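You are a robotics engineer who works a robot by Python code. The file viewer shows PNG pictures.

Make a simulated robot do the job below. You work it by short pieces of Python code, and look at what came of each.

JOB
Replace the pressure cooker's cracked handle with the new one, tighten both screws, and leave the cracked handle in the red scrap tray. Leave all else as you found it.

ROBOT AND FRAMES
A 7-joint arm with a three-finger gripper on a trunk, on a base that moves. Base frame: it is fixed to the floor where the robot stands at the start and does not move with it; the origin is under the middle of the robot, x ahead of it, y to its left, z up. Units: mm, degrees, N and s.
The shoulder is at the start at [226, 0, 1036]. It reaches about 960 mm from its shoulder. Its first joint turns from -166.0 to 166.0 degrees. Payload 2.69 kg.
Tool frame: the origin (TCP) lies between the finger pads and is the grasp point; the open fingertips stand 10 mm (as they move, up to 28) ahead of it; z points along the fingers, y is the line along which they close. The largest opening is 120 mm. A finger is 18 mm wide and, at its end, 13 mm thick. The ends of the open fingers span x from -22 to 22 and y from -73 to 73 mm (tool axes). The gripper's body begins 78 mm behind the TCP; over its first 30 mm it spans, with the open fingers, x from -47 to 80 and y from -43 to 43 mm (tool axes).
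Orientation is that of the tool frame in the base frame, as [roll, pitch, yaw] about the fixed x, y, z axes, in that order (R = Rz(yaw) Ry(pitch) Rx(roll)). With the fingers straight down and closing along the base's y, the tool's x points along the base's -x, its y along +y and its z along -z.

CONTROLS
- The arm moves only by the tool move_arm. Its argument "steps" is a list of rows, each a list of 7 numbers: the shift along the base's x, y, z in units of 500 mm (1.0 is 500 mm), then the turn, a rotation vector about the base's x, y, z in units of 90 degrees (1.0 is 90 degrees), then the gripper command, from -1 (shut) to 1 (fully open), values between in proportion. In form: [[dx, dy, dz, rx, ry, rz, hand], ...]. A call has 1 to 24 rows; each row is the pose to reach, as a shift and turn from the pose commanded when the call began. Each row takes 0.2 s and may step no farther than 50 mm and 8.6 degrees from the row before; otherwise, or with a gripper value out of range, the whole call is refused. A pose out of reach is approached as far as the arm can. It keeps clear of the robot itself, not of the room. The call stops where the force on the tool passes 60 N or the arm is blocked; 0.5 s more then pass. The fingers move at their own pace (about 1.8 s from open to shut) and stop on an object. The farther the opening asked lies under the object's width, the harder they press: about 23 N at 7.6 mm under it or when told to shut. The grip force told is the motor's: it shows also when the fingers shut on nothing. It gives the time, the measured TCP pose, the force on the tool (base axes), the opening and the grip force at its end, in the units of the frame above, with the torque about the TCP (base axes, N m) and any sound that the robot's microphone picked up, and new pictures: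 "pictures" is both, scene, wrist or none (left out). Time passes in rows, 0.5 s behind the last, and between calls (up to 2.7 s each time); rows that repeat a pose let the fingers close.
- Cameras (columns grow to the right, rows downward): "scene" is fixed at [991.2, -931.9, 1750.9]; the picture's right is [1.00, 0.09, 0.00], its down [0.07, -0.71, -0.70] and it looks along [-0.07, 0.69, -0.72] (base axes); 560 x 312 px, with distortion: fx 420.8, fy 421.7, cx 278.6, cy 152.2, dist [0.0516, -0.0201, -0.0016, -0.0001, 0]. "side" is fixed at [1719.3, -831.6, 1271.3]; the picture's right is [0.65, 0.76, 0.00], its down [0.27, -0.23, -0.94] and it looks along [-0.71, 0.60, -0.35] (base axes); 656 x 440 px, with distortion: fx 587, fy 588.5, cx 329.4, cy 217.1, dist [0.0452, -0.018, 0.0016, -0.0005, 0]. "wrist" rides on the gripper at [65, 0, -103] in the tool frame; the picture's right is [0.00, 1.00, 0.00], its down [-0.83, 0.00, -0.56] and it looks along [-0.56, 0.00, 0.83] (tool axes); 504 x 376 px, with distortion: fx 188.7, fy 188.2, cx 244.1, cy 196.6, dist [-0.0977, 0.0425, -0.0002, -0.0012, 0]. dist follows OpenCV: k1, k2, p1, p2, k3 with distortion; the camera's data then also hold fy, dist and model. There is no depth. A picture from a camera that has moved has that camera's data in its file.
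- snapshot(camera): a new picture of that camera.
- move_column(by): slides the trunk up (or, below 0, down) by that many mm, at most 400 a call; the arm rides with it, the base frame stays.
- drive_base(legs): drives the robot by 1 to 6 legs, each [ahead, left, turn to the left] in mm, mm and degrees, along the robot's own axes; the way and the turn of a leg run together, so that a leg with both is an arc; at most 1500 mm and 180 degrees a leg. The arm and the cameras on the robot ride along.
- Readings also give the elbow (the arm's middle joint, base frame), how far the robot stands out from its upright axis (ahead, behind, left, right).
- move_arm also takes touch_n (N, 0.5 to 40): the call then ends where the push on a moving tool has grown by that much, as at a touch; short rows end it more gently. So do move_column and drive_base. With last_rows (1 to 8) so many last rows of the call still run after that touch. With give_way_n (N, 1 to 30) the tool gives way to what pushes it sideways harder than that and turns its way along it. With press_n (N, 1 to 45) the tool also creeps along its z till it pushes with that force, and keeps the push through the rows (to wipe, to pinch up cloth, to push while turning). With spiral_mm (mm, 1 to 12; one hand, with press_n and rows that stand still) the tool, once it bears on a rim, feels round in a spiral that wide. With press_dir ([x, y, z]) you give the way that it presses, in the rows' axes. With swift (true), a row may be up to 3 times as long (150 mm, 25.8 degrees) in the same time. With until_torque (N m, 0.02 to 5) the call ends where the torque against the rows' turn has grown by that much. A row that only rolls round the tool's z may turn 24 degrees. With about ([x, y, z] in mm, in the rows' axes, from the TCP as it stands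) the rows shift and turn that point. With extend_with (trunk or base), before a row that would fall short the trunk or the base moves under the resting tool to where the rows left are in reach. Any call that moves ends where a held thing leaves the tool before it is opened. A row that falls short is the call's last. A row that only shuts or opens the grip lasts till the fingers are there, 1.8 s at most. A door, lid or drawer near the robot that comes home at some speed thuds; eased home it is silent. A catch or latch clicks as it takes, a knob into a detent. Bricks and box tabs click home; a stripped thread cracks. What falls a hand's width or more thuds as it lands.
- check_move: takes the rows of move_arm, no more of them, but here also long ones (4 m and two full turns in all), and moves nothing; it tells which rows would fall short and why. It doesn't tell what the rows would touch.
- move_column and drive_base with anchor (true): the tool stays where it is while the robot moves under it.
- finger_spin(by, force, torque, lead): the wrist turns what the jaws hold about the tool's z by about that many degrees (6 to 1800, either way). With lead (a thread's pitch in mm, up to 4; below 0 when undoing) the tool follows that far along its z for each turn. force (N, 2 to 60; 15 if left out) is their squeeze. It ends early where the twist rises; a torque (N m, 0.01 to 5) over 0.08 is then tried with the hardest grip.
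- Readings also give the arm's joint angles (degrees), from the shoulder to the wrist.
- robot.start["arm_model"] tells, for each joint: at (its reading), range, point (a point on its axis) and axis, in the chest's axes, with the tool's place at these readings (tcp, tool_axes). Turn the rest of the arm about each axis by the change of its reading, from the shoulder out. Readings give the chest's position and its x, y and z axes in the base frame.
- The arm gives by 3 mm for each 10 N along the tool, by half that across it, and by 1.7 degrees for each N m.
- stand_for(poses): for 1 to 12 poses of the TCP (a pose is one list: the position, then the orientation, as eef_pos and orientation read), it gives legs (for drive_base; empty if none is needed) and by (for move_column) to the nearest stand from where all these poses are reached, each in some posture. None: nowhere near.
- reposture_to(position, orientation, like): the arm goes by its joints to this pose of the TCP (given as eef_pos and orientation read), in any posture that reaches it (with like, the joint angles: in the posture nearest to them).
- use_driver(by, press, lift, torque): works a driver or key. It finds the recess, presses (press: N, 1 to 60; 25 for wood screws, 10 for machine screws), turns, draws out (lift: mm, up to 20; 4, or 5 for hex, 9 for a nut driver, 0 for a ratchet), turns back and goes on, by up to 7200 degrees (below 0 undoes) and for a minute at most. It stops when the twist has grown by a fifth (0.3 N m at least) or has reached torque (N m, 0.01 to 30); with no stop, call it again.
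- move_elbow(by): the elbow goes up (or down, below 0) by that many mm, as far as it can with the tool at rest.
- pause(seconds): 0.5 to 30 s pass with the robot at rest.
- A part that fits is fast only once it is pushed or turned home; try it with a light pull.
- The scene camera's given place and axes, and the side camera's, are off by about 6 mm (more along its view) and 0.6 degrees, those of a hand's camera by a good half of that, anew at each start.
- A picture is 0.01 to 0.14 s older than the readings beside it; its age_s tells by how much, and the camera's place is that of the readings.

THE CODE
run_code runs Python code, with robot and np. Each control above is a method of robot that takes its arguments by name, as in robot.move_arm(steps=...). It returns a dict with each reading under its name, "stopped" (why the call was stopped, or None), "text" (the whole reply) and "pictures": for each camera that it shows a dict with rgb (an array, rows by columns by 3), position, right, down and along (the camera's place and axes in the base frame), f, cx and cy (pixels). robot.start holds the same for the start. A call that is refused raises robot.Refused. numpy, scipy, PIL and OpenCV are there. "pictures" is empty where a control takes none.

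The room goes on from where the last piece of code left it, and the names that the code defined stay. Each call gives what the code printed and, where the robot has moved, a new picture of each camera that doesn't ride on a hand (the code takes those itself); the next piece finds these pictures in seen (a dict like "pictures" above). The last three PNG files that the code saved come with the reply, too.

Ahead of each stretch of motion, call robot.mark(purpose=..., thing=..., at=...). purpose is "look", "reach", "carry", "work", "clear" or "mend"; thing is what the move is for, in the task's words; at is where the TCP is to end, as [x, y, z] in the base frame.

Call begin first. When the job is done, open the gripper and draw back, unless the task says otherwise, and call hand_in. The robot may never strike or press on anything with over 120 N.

Request:
begin()

```text
The code runs in /workdir/runs/start0.
t: 0.0
eef_pos: [490.9, -341.4, 1083.7]
orientation: [179.9, 0.0, -179.9]
ft_force: [-0.6, -0.3, 0.3]
wrist_torque: [-0.01, 0.03, -0.01]
grip_width: 119.9
grip_force: 0.0
joint angles: [-1.3, 107.9, 61.2, 100.3, -114.8, -113.3, -108.9]
elbow: [564.8, -21.9, 1163.3]
trunk travel left (down, up): [-613.0, 0.0]
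robot x, y, heading: [-3.9, -1.1, 0.1]
stands out: [633.0, 306.0, 306.0, 422.0]
chest position: [125.8, -0.0, 1035.5]
chest axes: [[1.0, 0.0, 0.0], [0.0, 1.0, 0.0], [0.0, 0.0, 1.0]]
at 0 s; pictures: scene, side
```

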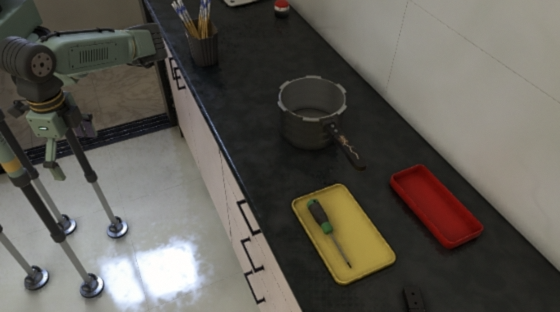

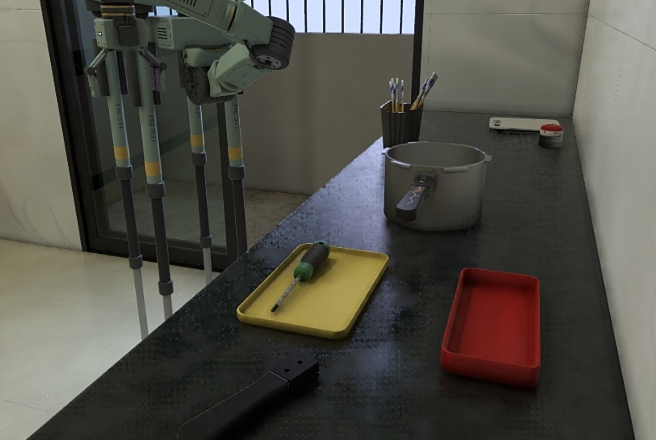

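```python
import cv2, json
from PIL import Image
print(robot.start.keys())
for k,v in robot.start.items():
    if k not in('pictures','text'): print(k,v)
for k,p in robot.start['pictures'].items():
    print(k,{a:b for a,b in p.items() if a!='rgb'})
def save(rgb,name,box=None,s=3,gamma=1.0):
    a=rgb
    if box is not None: a=a[box[1]:box[3],box[0]:box[2]]
    a=(255*(a/255.)**gamma).astype(np.uint8)
    a=cv2.resize(a,None,fx=s,fy=s,interpolation=cv2.INTER_CUBIC)
    Image.fromarray(a).save(name)
P=robot.start['pictures']
save(P['scene']['rgb'],'a.png',s=3,gamma=.7)
save(P['side']['rgb'],'b.png',s=2.5,gamma=.7)
w=robot.snapshot(camera='wrist')
print(w.keys())
save(w['pictures']['wrist']['rgb'],'c.png',s=2.5,gamma=.8)
print({a:b for a,b in w['pictures']['wrist'].items() if a!='rgb'})
```

```text
dict_keys(['stopped', 'text', 't', 'eef_pos', 'orientation', 'ft_force', 'wrist_torque', 'grip_width', 'grip_force', 'joint angles', 'elbow', 'trunk travel left (down, up)', 'robot x, y, heading', 'stands out', 'chest position', 'chest axes', 'pictures', 'arm_model'])
stopped None
t 0.0
eef_pos [490.9, -341.4, 1083.7]
orientation [179.9, 0.0, -179.9]
ft_force [-0.6, -0.3, 0.3]
wrist_torque [-0.01, 0.03, -0.01]
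grip_width 119.9
grip_force 0.0
joint angles [-1.3, 107.9, 61.2, 100.3, -114.8, -113.3, -108.9]
elbow [564.8, -21.9, 1163.3]
trunk travel left (down, up) [-613.0, 0.0]
robot x, y, heading [-3.9, -1.1, 0.1]
stands out [633.0, 306.0, 306.0, 422.0]
chest position [125.8, -0.0, 1035.5]
chest axes [[1.0, 0.0, 0.0], [0.0, 1.0, 0.0], [0.0, 0.0, 1.0]]
arm_model {'at': [-1.34, 107.94, 61.18, 100.31, -114.82, -113.32, -108.88], 'range': [[-164.0, 164.0], [-66.0, 124.0], [-147.0, 147.0], [2.0, 147.0], [-164.0, 164.0], [-115.0, 115.0], [-172.0, 172.0]], 'point': [[100.0, 0.0, 100.0], [100.0, 0.0, 0.0], [202.7, 2.4, 33.3], [437.9, -23.0, 127.0], [436.0, -127.9, 186.3], [363.5, -340.7, 283.2], [363.5, -340.7, 213.2]], 'axis': [[0.0, 0.0, -1.0], [0.0234, -0.9997, 0.0], [0.9511, 0.0222, 0.308], [0.281, -0.4756, -0.8336], [-0.2961, -0.8691, 0.3961], [-0.9465, 0.3226, 0.0003], [-0.0004, -0.0001, -1.0]], 'slides': [False, False, False, False, False, False, False], 'tcp': [363.4, -340.7, 47.8], 'tool_axes': [[-1.0, -0.001, 0.0004], [-0.001, 1.0, -0.0001], [-0.0004, -0.0001, -1.0]]}
scene {'position': array([ 991.2, -931.9, 1750.9]), 'right': array([0.9955, 0.0945, 0.    ]), 'down': array([ 0.0677, -0.7131, -0.6978]), 'along': array([-0.0659,  0.6947, -0.7163]), 'f': 420.8, 'cx': 278.6, 'cy': 152.2, 'fy': 421.7, 'dist': array([ 0.0516, -0.0201, -0.0016, -0.0001,  0.    ]), 'model': 'radial', 'age_s': 0.045}
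wrist {'position': array([ 424.1, -342.7, 1187.8]), 'right': array([-6.e-03,  1.e+00, -4.e-04]), 'down': array([0.8318, 0.0052, 0.5551]), 'along': array([ 0.5551,  0.003 , -0.8318]), 'f': 188.7, 'cx': 244.1, 'cy': 196.6, 'fy': 188.2, 'dist': array([-0.0977,  0.0425, -0.0002, -0.0012,  0.    ]), 'model': 'radial', 'age_s': 0.036}
side {'position': array([1719.3, -831.6, 1271.3]), 'right': array([0.6461, 0.7632, 0.    ]), 'down': array([ 0.2692, -0.2279, -0.9357]), 'along': array([-0.7142,  0.6046, -0.3527]), 'f': 587.0, 'cx': 329.4, 'cy': 217.1, 'fy': 588.5, 'dist': array([ 0.0452, -0.018 ,  0.0016, -0.0005,  0.    ]), 'model': 'radial', 'age_s': 0.066}
dict_keys(['stopped', 'text', 'taken', 'pictures'])
{'position': array([ 424.1, -342.7, 1187.8]), 'right': array([-6.e-03,  1.e+00, -4.e-04]), 'down': array([0.8318, 0.0052, 0.5551]), 'along': array([ 0.5551,  0.003 , -0.8318]), 'f': 188.7, 'cx': 244.1, 'cy': 196.6, 'fy': 188.2, 'dist': array([-0.0977,  0.0425, -0.0002, -0.0012,  0.    ]), 'model': 'radial', 'age_s': 0.036}
at 0 s; pictures: a.png, b.png, c.png
```

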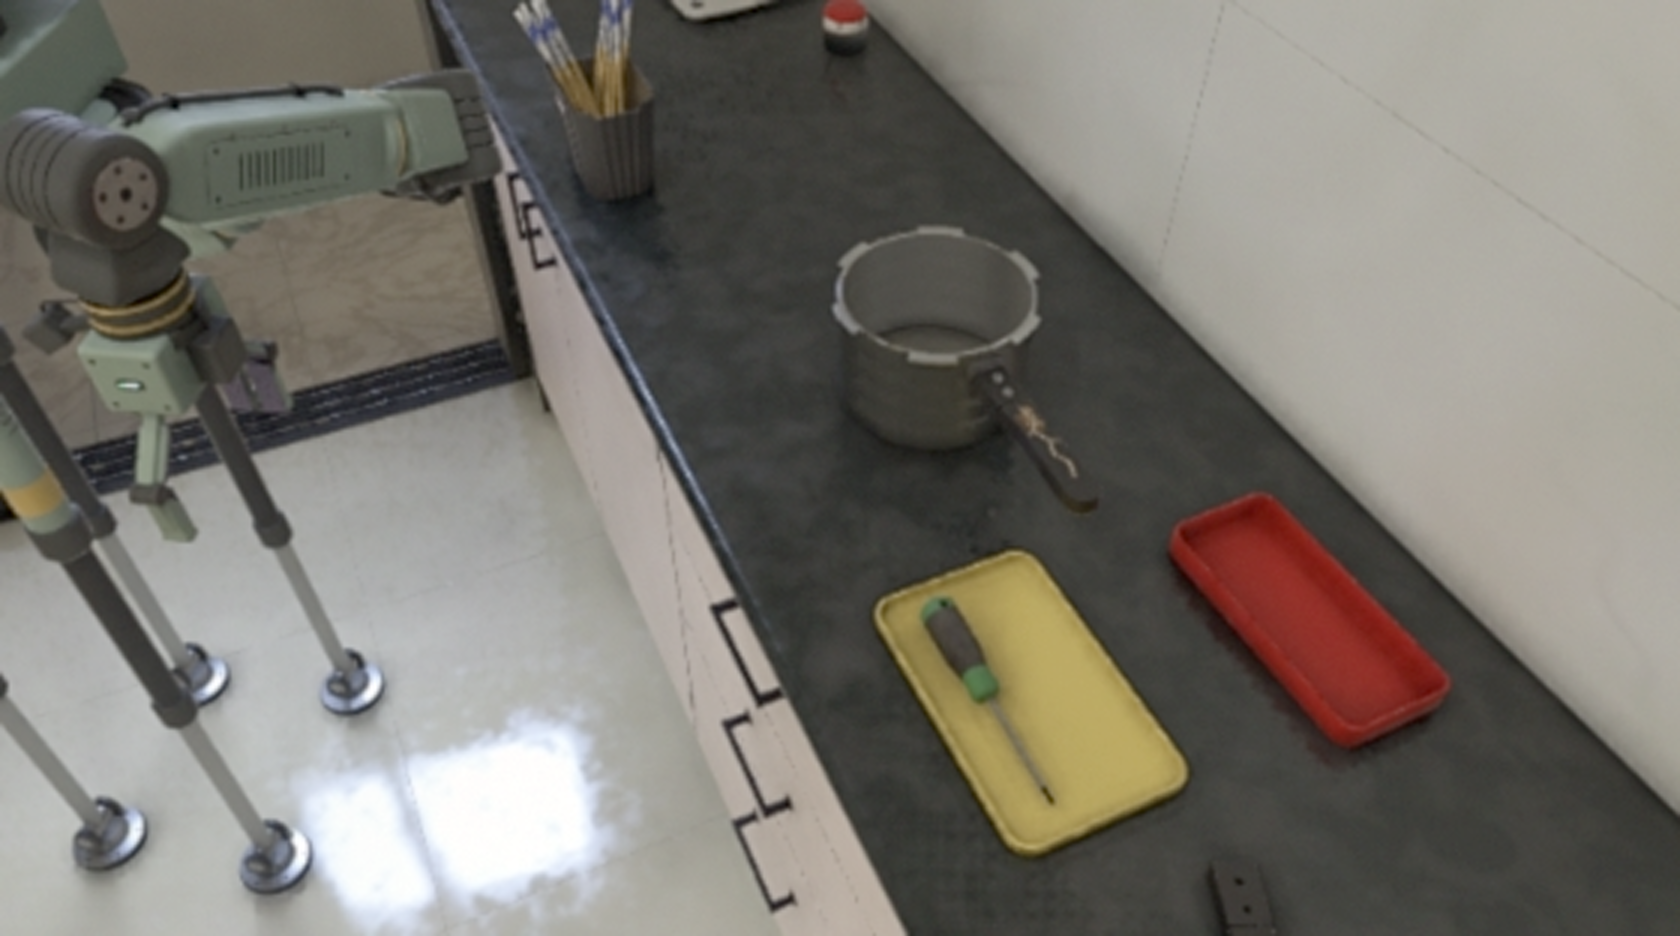

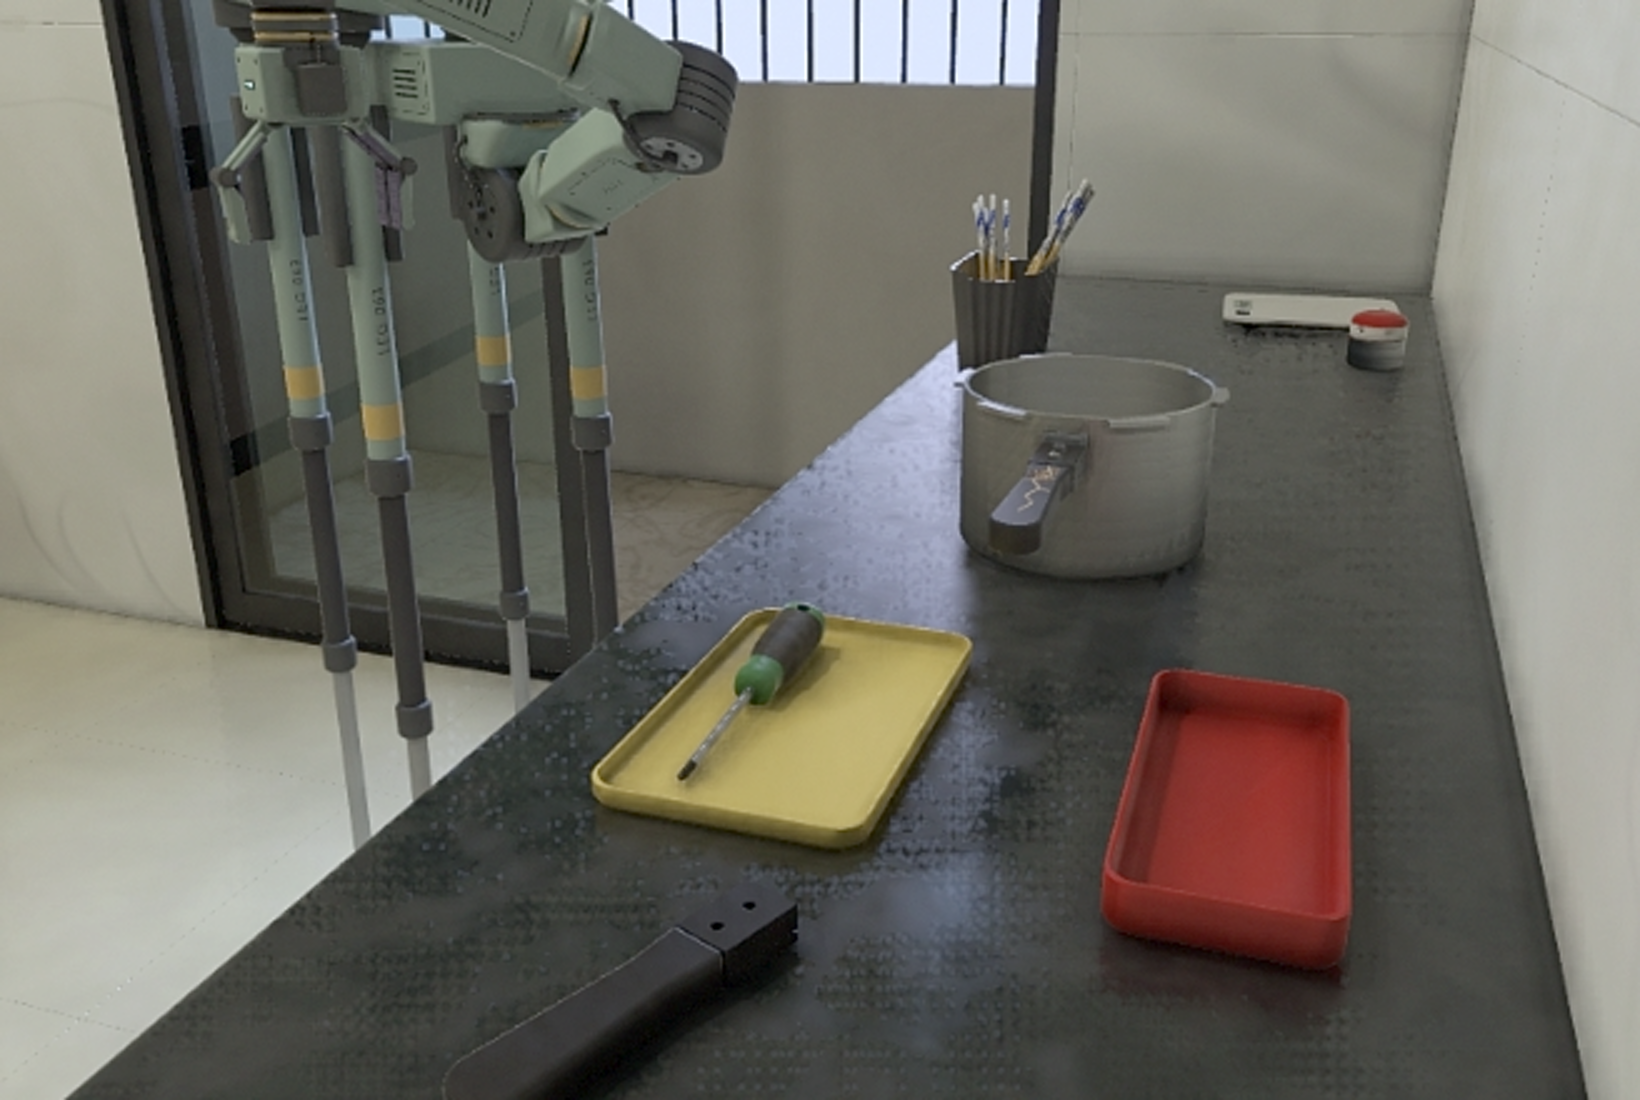

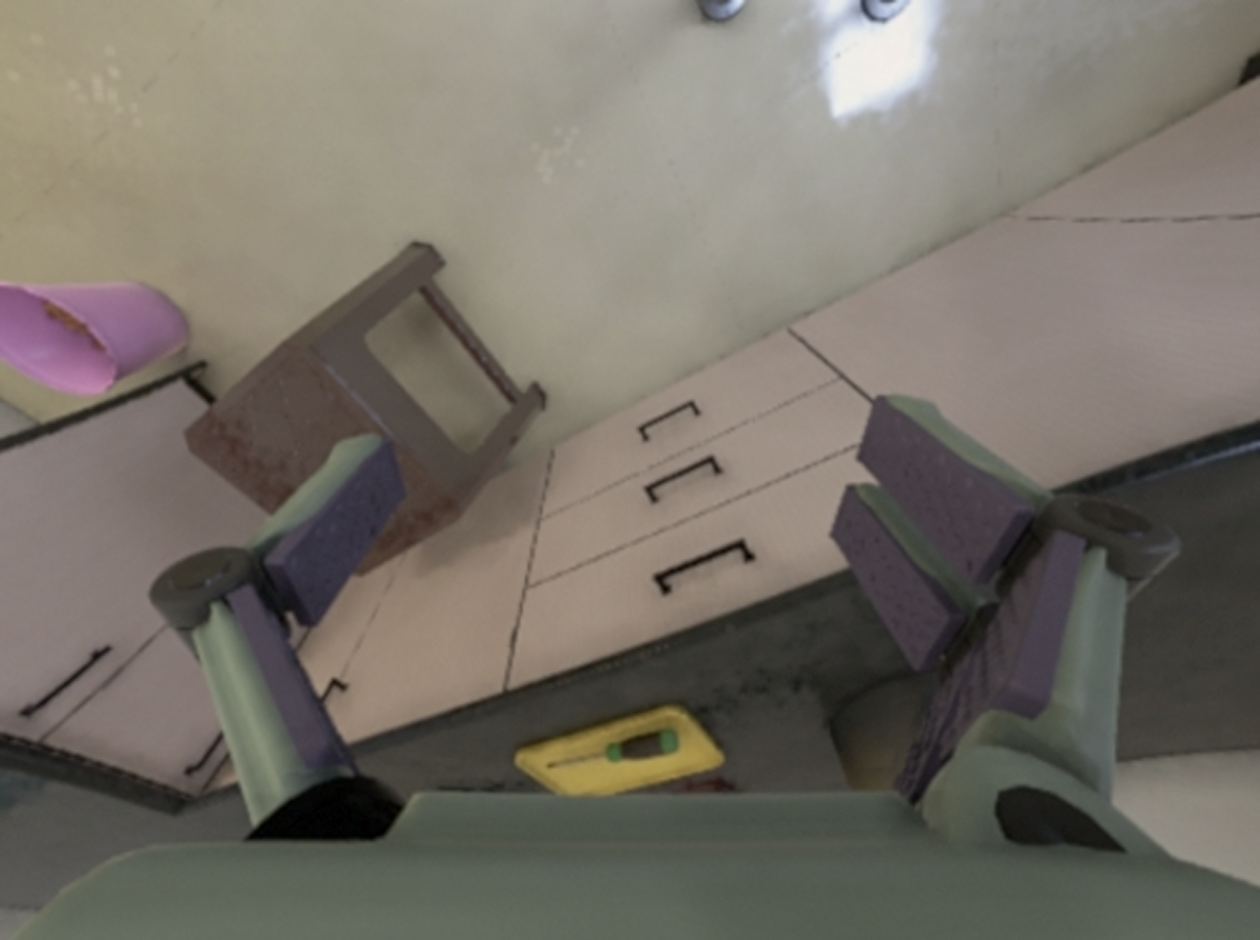

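```python
def K(p): return np.array([[p['f'],0,p['cx']],[0,p.get('fy',p['f']),p['cy']],[0,0,1.]])
def Rc(p): return np.array([p['right'],p['down'],p['along']],float)
def ray(p,uv):
    n=cv2.undistortPointsIter(np.array([[uv]],float),K(p),np.array(p['dist'],float),None,None,(3,100,1e-9))[0,0]
    d=Rc(p).T@np.array([n[0],n[1],1.]); return np.array(p['position'],float),d/np.linalg.norm(d)
def proj(p,X):
    X=np.atleast_2d(np.array(X,float)); c=(X-np.array(p['position']))@Rc(p).T
    return cv2.projectPoints(c,np.zeros(3),np.zeros(3),K(p),np.array(p['dist'],float))[0][:,0]
def tri(*obs):
    A=np.zeros((3,3));b=np.zeros(3);rs=[]
    for p,uv in obs:
        o,d=ray(p,uv);M=np.eye(3)-np.outer(d,d);A+=M;b+=M@o;rs.append((o,M))
    X=np.linalg.solve(A,b)
    return X.round(1),[round(float(np.linalg.norm(M@(X-o))),1) for o,M in rs]
def onz(p,uv,z):
    o,d=ray(p,uv);return (o+d*(z-o[2])/d[2]).round(1)
def avg(cam,n=6):
    ims=[robot.snapshot(camera=cam)['pictures'][cam] for i in range(n)]
    p=dict(ims[-1]);p['rgb']=np.mean([i['rgb'].astype(float) for i in ims],0).astype(np.uint8);return p
def crop(p,name,box,s=8,gamma=.7,step=10,pts=None):
    a=p['rgb'][box[1]:box[3],box[0]:box[2]]
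    a=(255*(a/255.)**gamma).astype(np.uint8)
    a=cv2.resize(a,None,fx=s,fy=s,interpolation=cv2.INTER_CUBIC).copy()
    for u in range((box[0]//step+1)*step,box[2],step):
        x=int((u-box[0]+.5)*s);cv2.line(a,(x,0),(x,8),(255,255,0),1);cv2.putText(a,str(u),(x-12,20),0,.4,(255,255,0),1)
    for v in range((box[1]//step+1)*step,box[3],step):
        y=int((v-box[1]+.5)*s);cv2.line(a,(0,y),(8,y),(255,255,0),1);cv2.putText(a,str(v),(10,y+4),0,.4,(255,255,0),1)
    if pts is not None:
        for u,v in pts:
            cv2.circle(a,(int((u-box[0]+.5)*s),int((v-box[1]+.5)*s)),2,(255,0,255),-1)
    Image.fromarray(a).save(name)
SC=avg('scene');SD=avg('side')
crop(SC,'a.png',(270,65,400,185),s=9)
crop(SD,'b.png',(370,130,500,240),s=10)
crop(SD,'c.png',(160,225,400,440),s=5,gamma=.6)
```

```text
at 0 s; pictures: a.png, b.png, c.png
```

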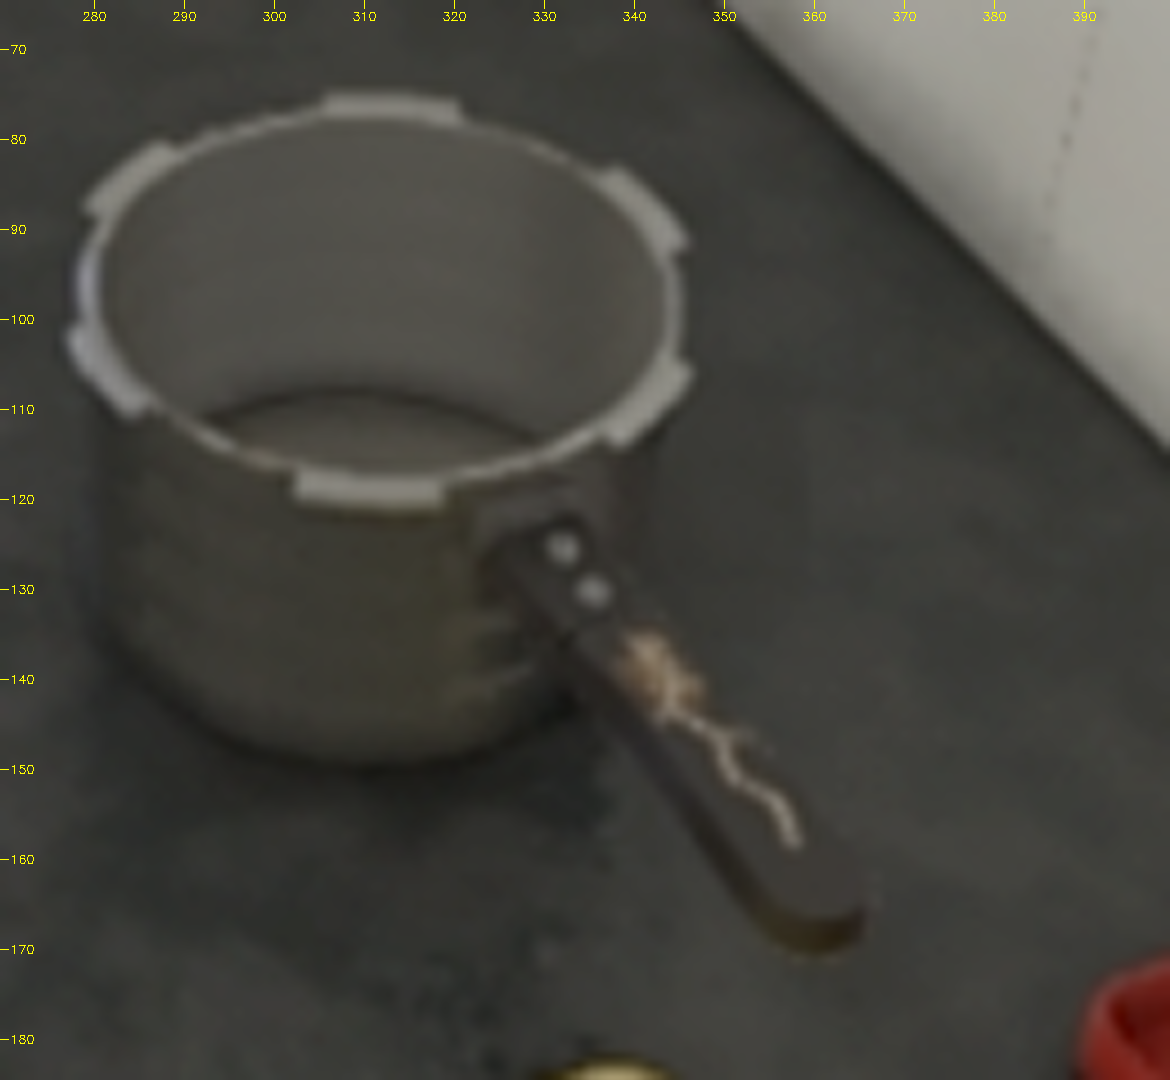

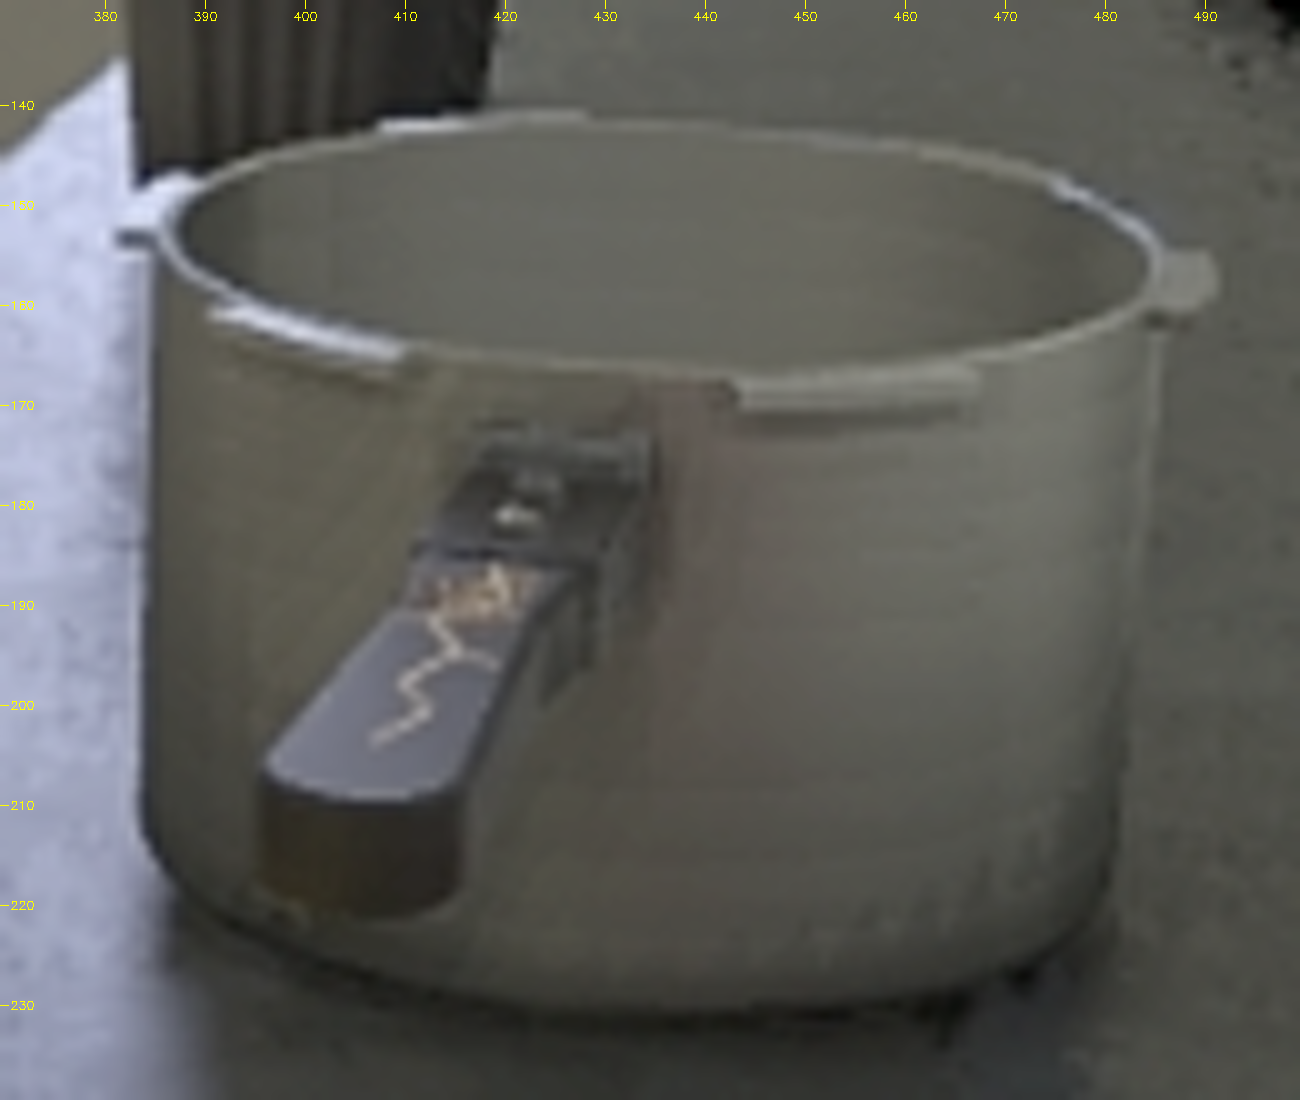

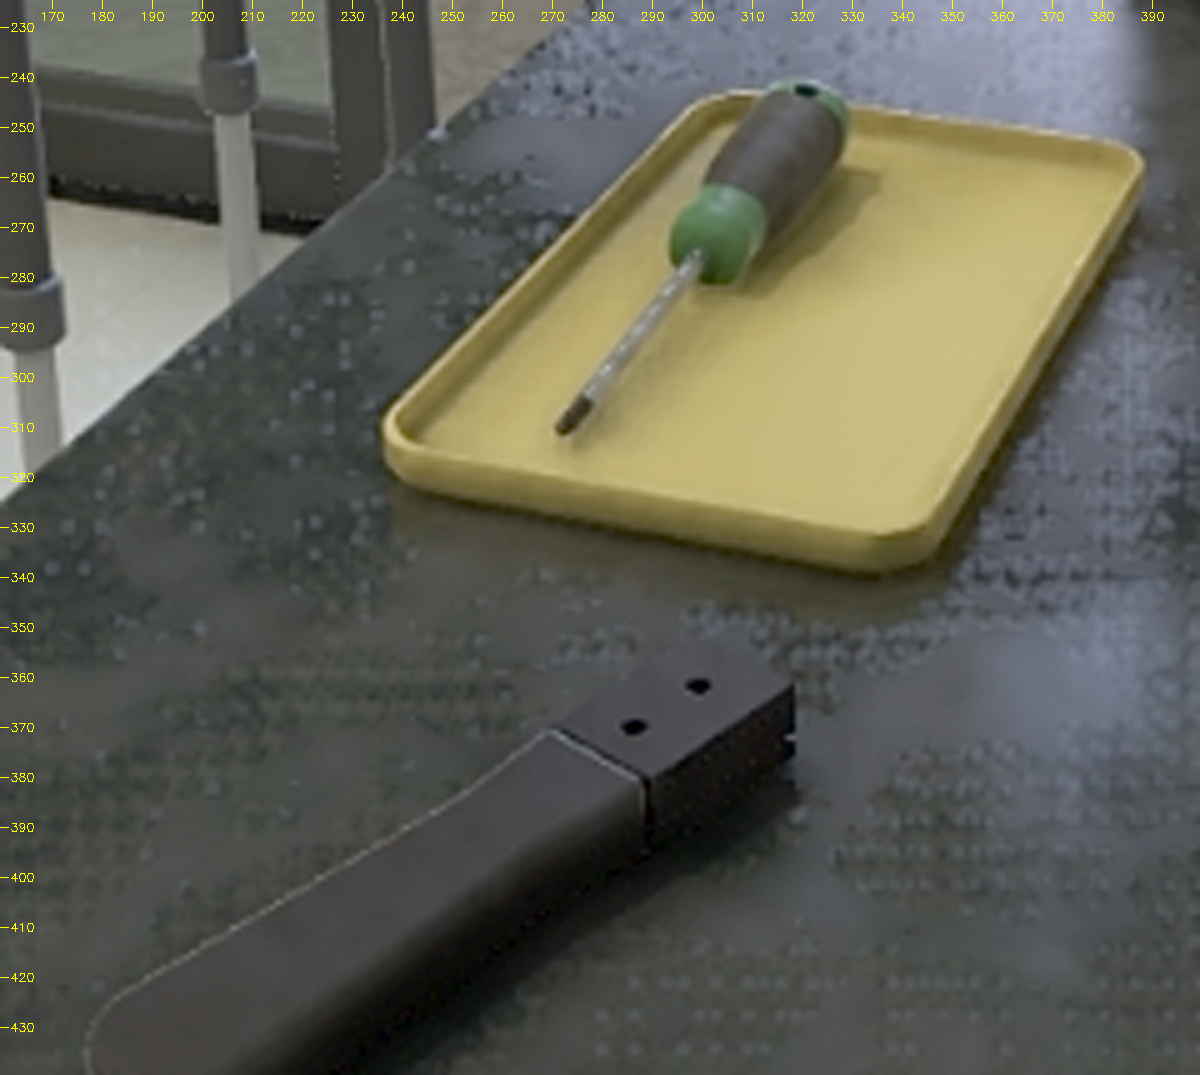

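```python
crop(SC,'a.png',(280,160,500,312),s=7,gamma=.6)
print('screw1',tri((SC,(332.2,125.5)),(SD,(423,177.5))))
print('screw2',tri((SC,(335.4,130.2)),(SD,(421,180.8))))
print('crack end',tri((SC,(357.8,158.3)),(SD,(407,203.7))))
print('lug',tri((SC,(319,119)),(SD,(410,164.7))))
print('lug',tri((SC,(337.5,113.5)),(SD,(443,168.3))))
print('driver tip',tri((SC,(350.3,267)),(SD,(272,311))))
print('driver hole',tri((SC,(314,200.5)),(SD,(320.7,242.7))))
print('driver neck',tri((SC,(329.5,233)),(SD,(299,276))))
print('new h1',tri((SC,(412.7,293.3)),(SD,(299.3,361.8))))
print('new h2',tri((SC,(415.3,302.6)),(SD,(286.4,370))))
```

```text
screw1 (array([1057.5,  -52.9,  966.1]), [0.9, 0.9])
screw2 (array([1066.8,  -69.2,  965. ]), [1.5, 1.5])
crack end (array([1124.5, -166.8,  960.5]), [0.8, 0.8])
lug (array([1019.7,  -46.3,  980.8]), [0.6, 0.6])
lug (array([1071. ,  -15.6,  979.1]), [1.1, 1.1])
driver tip (array([1110.9, -421.7,  856. ]), [0.8, 0.8])
driver hole (array([1018.8, -257. ,  884.6]), [0.7, 0.7])
driver neck (array([1061.5, -336.9,  863.9]), [0.3, 0.3])
new h1 (array([1244.4, -476.3,  865.6]), [0.1, 0.1])
new h2 (array([1247.2, -497.1,  865.4]), [0.0, 0.0])
at 0 s; pictures: a.png
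```

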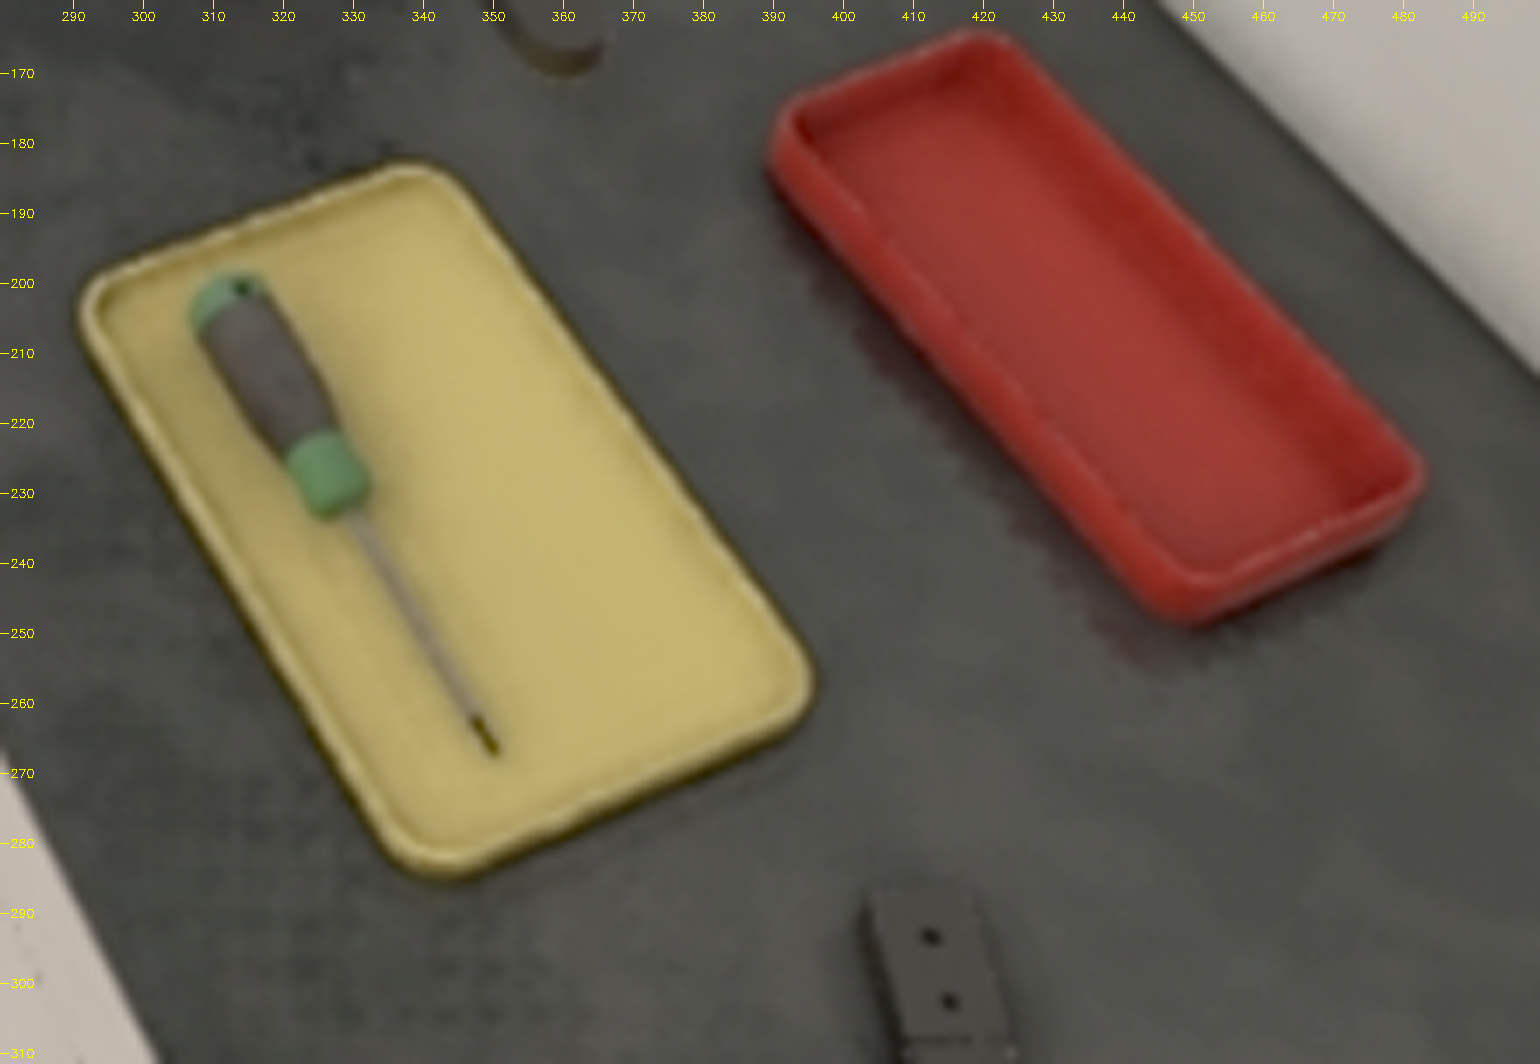

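```python
from scipy.spatial.transform import Rotation as Rot
np.set_printoptions(suppress=True,precision=2,linewidth=160)
def Rof(o): return Rot.from_euler('xyz',o,degrees=True).as_matrix()
W0=avg('wrist')
crop(W0,'a.png',(320,145,480,335),s=6,gamma=.6)
crop(W0,'b.png',(50,160,210,340),s=6,gamma=.6)
crop(SD,'c.png',(70,0,200,120),s=9,gamma=.6)
r0=robot.start
def totool(p,r):
    R=Rof(r['orientation']);t=np.array(r['eef_pos']);q=dict(p)
    q['position']=R.T@(np.array(p['position'])-t)
    for k in('right','down','along'): q[k]=R.T@np.array(p[k])
    return q
WT=totool(W0,r0);print({k:WT[k] for k in('position','right','down','along')})
def onplane(p,uv,pt,n):
    o,d=ray(p,uv);n=np.array(n,float);return o+d*((np.array(pt)-o)@n)/(d@n)
for uv,y in [((354,158.6),60),((344,183),60),((340,195),60),((333,213),60),((413,205),60),((369,268),60),((153,176),-60),((162,197),-60),((107,225),-60),((122,250),-60)]:
    print(uv,onplane(WT,uv,[0,y,0],[0,1,0]))
Z=847
print('edge side',[onz(SD,uv,Z) for uv in[(160,324),(238,259),(272,231),(382,136),(28,439)]])
print('edge scene',[onz(SC,uv,Z) for uv in[(280,267),(301,309),(220,143),(190,87)]])
print('wall',[onz(SC,uv,Z) for uv in[(348,65),(399,114),(499,213)]],[onz(SD,uv,Z) for uv in[(634,439),(580,150)]])
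print('red',[tri((SC,a),(SD,b)) for a,b in[((392,176.5),(463.5,269.5)),((421,164.5),(538,278)),((482,226.5),(538,365)),((449,242),(442,350))]])
print('yellow',[tri((SC,a),(SD,b)) for a,b in[((292.5,202),(302,244)),((340,183.5),(387,255)),((395,258),(341,330.5)),((340,281),(237,311))]])
```

```text
{'position': array([  66.8,   -1. , -104.1]), 'right': array([0., 1., 0.]), 'down': array([-0.83,  0.  , -0.56]), 'along': array([-0.56,  0.  ,  0.83])}
(354, 158.6) [28.5 60.  -8.1]
(344, 183) [11.8 60.  -6.2]
(340, 195) [ 3.03 60.   -6.19]
(333, 213) [-12.39  60.    -5.19]
(413, 205) [ 28.88  60.   -52.25]
(369, 268) [-10.42  60.   -50.58]
(153, 176) [ 11.22 -60.     2.79]
(162, 197) [ -7.87 -60.     6.76]
(107, 225) [ 13.   -60.   -46.13]
(122, 250) [ -3.9  -60.   -45.47]
edge side [array([1027. , -551.3,  847. ]), array([ 914.1, -356.1,  847. ]), array([ 846.4, -237.6,  847. ]), array([404.7, 503.8, 847. ]), array([1148.4, -749.7,  847. ])]
edge scene [array([ 947.1, -431.6,  847. ]), array([1002.2, -527.6,  847. ]), array([725.8, -33.2, 847. ]), array([568. , 232.8, 847. ])]
wall [array([1123.3,  420.8,  847. ]), array([1283.8,  155. ,  847. ]), array([1499.3, -221. ,  847. ])] [array([1546.8, -279.5,  847. ]), array([908.8, 810.6, 847. ])]
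red [(array([1228.6, -147.1,  877.4]), [0.6, 0.6]), (array([1316.1,  -88. ,  875.2]), [3.9, 3.9]), (array([1435.2, -283.5,  873.9]), [3.9, 3.9]), (array([1345.2, -339.7,  873.8]), [1.2, 1.2])]
yellow [(array([ 962.9, -252.5,  863.5]), [2.0, 2.0]), (array([1089.1, -171. ,  860.3]), [0.6, 0.6]), (array([1216.7, -387.2,  859. ]), [1.0, 1.0]), (array([1086. , -462.5,  860.9]), [1.5, 1.5])]
at 0 s; pictures: a.png, b.png, c.png
```

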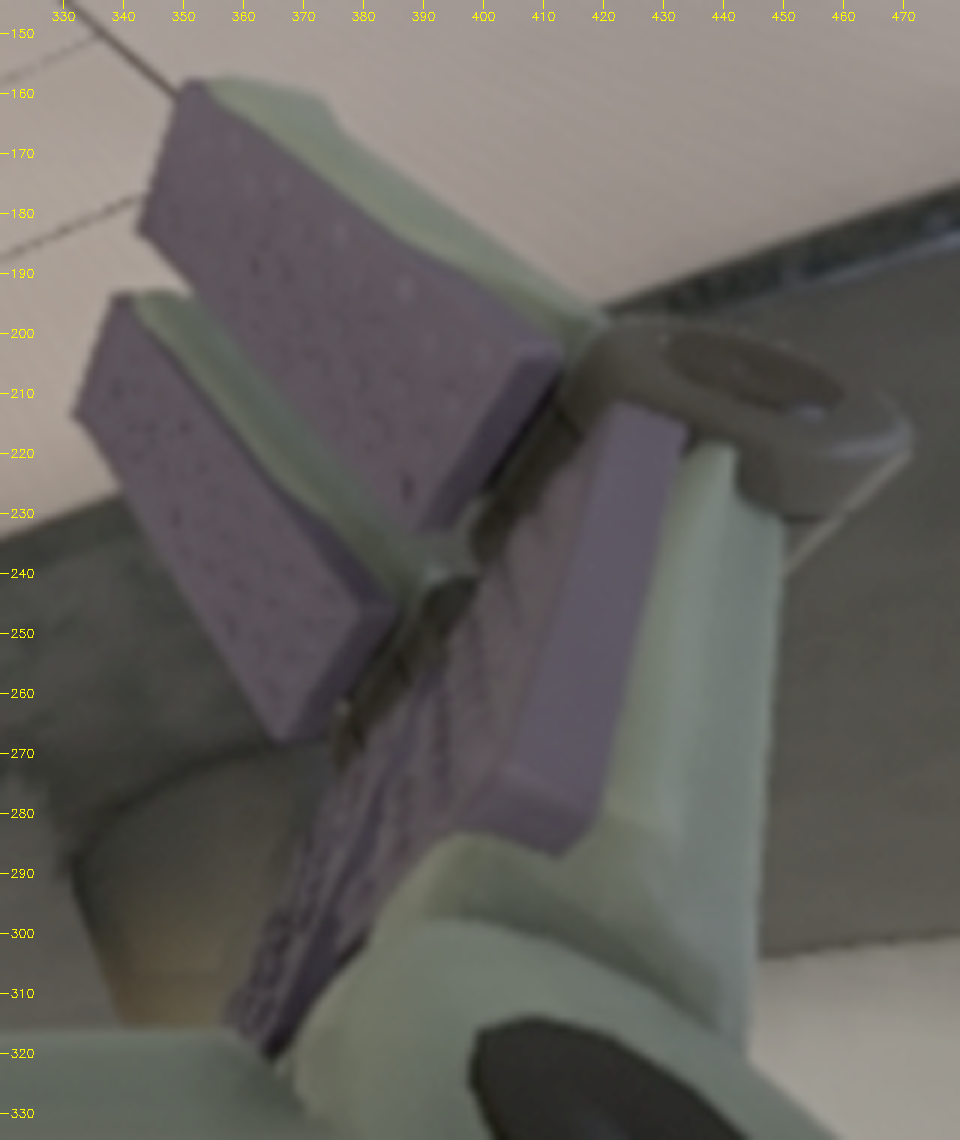

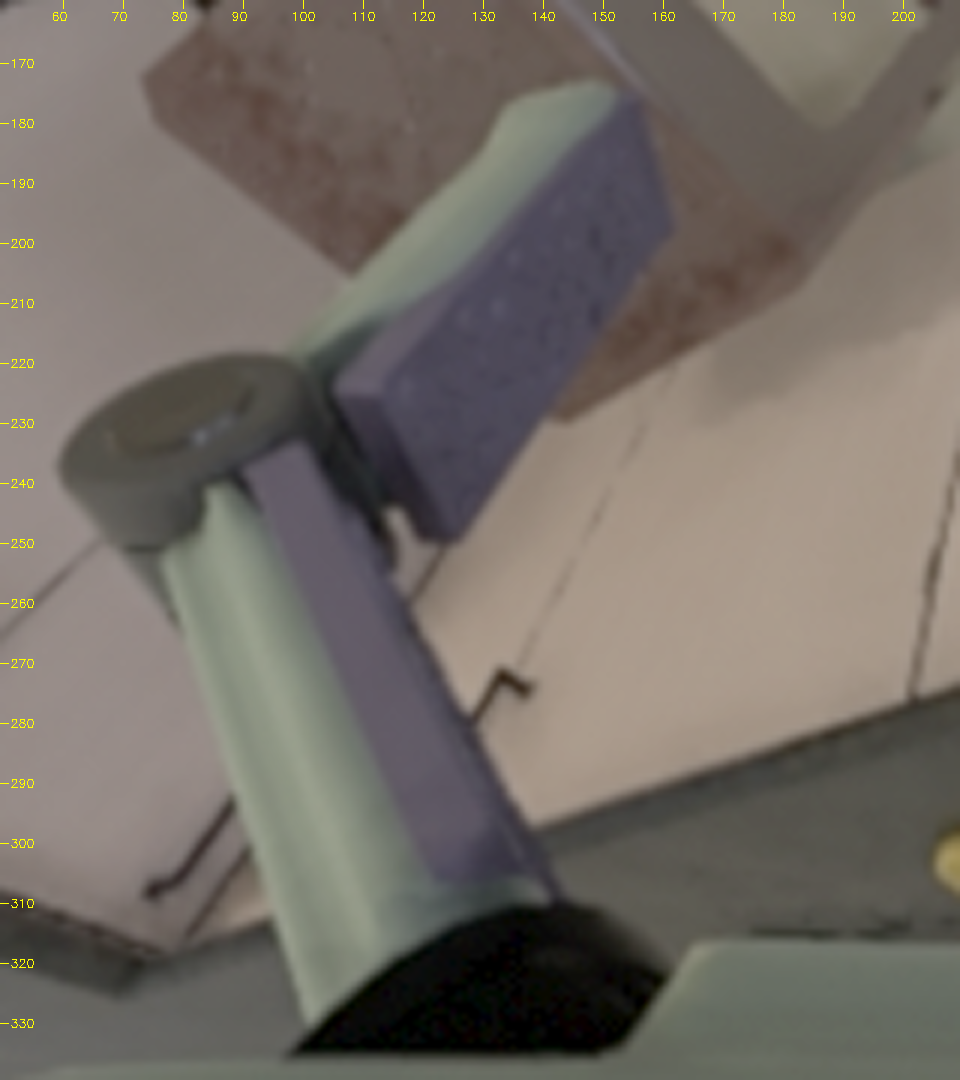

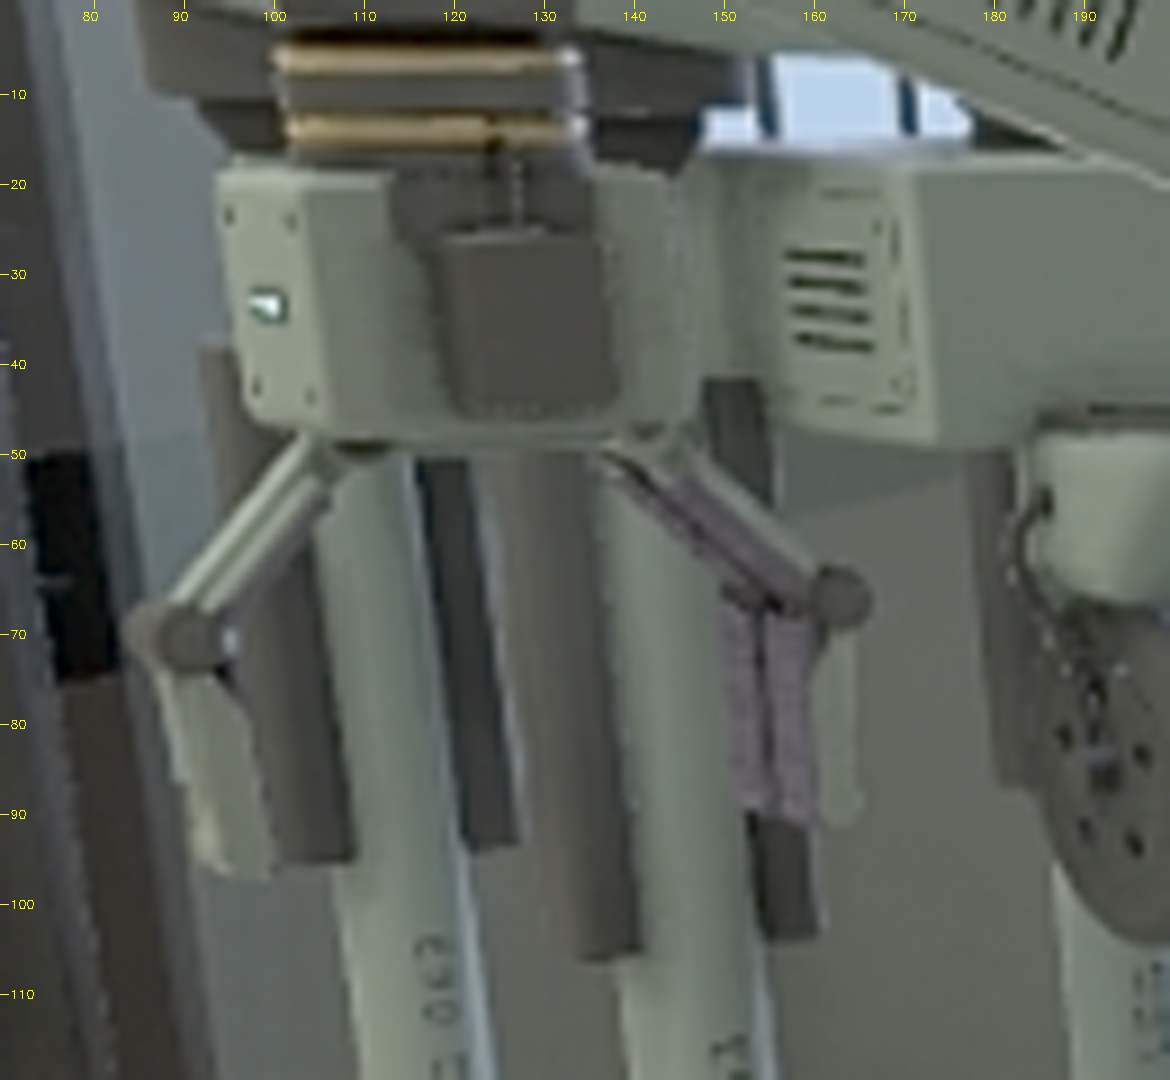

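```python
TH=np.radians(30.6);U=np.array([np.cos(TH),np.sin(TH),0]);V=np.array([-np.sin(TH),np.cos(TH),0]);ZZ=np.array([0,0,1.])
C=np.array([U,V,ZZ])
def cf(X): return np.array(X,float)@C.T
def bf(c): return np.array(c,float)@C
for n,uv,z in[('stool foot',(168,98),0),('stool foot',(216,157),0),('seat',(123,138),450),('seat',(185,208),450),('seat',(75,175),450),('seat',(145,229),450),('bin',(72,130),0),('cab',(316,132),100),('cab',(221,180),100),('cab',(500,36),100),('foot',(288,3),0),('foot',(353,3),0)]:
    X=onz(W0,uv,z);print(n,X,cf(X))
for uv in[(118,229),(91,287),(36,279),(66,226)]: print('robot foot',onz(SC,uv,10))
for n,a,b in[('drawer handle',(238,202),(263,231))]:
    print(n,cf(tri((SC,a),(W0,(301,223)))[0]),tri((SC,a),(W0,(301,223)))[1],cf(tri((SC,(255,233)),(W0,(266,236)))[0]))
AM=robot.start['arm_model']
def fk(q,full=False):
    R=np.eye(3);t=np.zeros(3);pts=[];axs=[]
    for i in range(7):
        a=np.array(AM['axis'][i]);a=a/np.linalg.norm(a);p=np.array(AM['point'][i])
        pts.append(R@p+t);axs.append(R@a)
        Ri=Rot.from_rotvec(a*np.radians(q[i]-AM['at'][i])).as_matrix()
        t=R@(p-Ri@p)+t;R=R@Ri
    P_=R@np.array(AM['tcp'])+t;Rt=R@np.array(AM['tool_axes']).T
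    return (P_,Rt,np.array(pts),np.array(axs)) if full else (P_,Rt)
print(fk([0]*7,True))
```

```text
stool foot [ 535.2 -780.1    0. ] [  63.57 -943.9     0.  ]
stool foot [ 899.5 -527.7    0. ] [ 505.62 -912.1     0.  ]
seat [ 635.4 -828.5  450. ] [  125.17 -1036.57   450.  ]
seat [ 986.3 -631.8  450. ] [  527.34 -1045.88   450.  ]
seat [  802.1 -1115.5   450. ] [  122.57 -1368.46   450.  ]
seat [1133.7 -880.6  450. ] [  527.56 -1335.07   450.  ]
bin [  710.1 -1441.6     0. ] [ -122.62 -1602.32     0.  ]
cab [699.5  72.5 100. ] [ 638.99 -293.67  100.  ]
cab [1019.8 -491.   100. ] [ 627.85 -941.74  100.  ]
cab [298.1 776.2 100. ] [651.71 516.36 100.  ]
foot [ 132.7 -139.8    0. ] [  43.06 -187.88    0.  ]
foot [134.5 160.5   0. ] [197.47  69.68   0.  ]
robot foot [101.6 162.9  10. ]
robot foot [  94.1 -137.3   10. ]
robot foot [-159.6 -121.3   10. ]
robot foot [-154.4  157.6   10. ]
drawer handle [ 600.61 -558.16  758.2 ] [8.0, 8.0] [ 604.91 -676.42  750.7 ]
(array([  99.75,   -0.03, -955.42]), array([[-1.,  0., -0.],
       [ 0.,  1., -0.],
       [ 0., -0., -1.]]), array([[ 100.  ,    0.  ,  100.  ],
       [ 100.  ,    0.  ,   -0.  ],
       [ 100.04,   -0.  , -107.99],
       [ 135.24,   -0.1 , -359.99],
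       [  99.92,   -0.03, -475.22],
       [  99.82,   -0.05, -720.02],
       [  99.8 ,   -0.03, -790.02]]), array([[ 0.,  0., -1.],
       [ 0., -1.,  0.],
       [-0., -0., -1.],
       [-0., -1.,  0.],
       [-0., -0., -1.],
       [-0., -1.,  0.],
       [-0., -0., -1.]]))
at 0 s; pictures: none, as the robot has not moved
```

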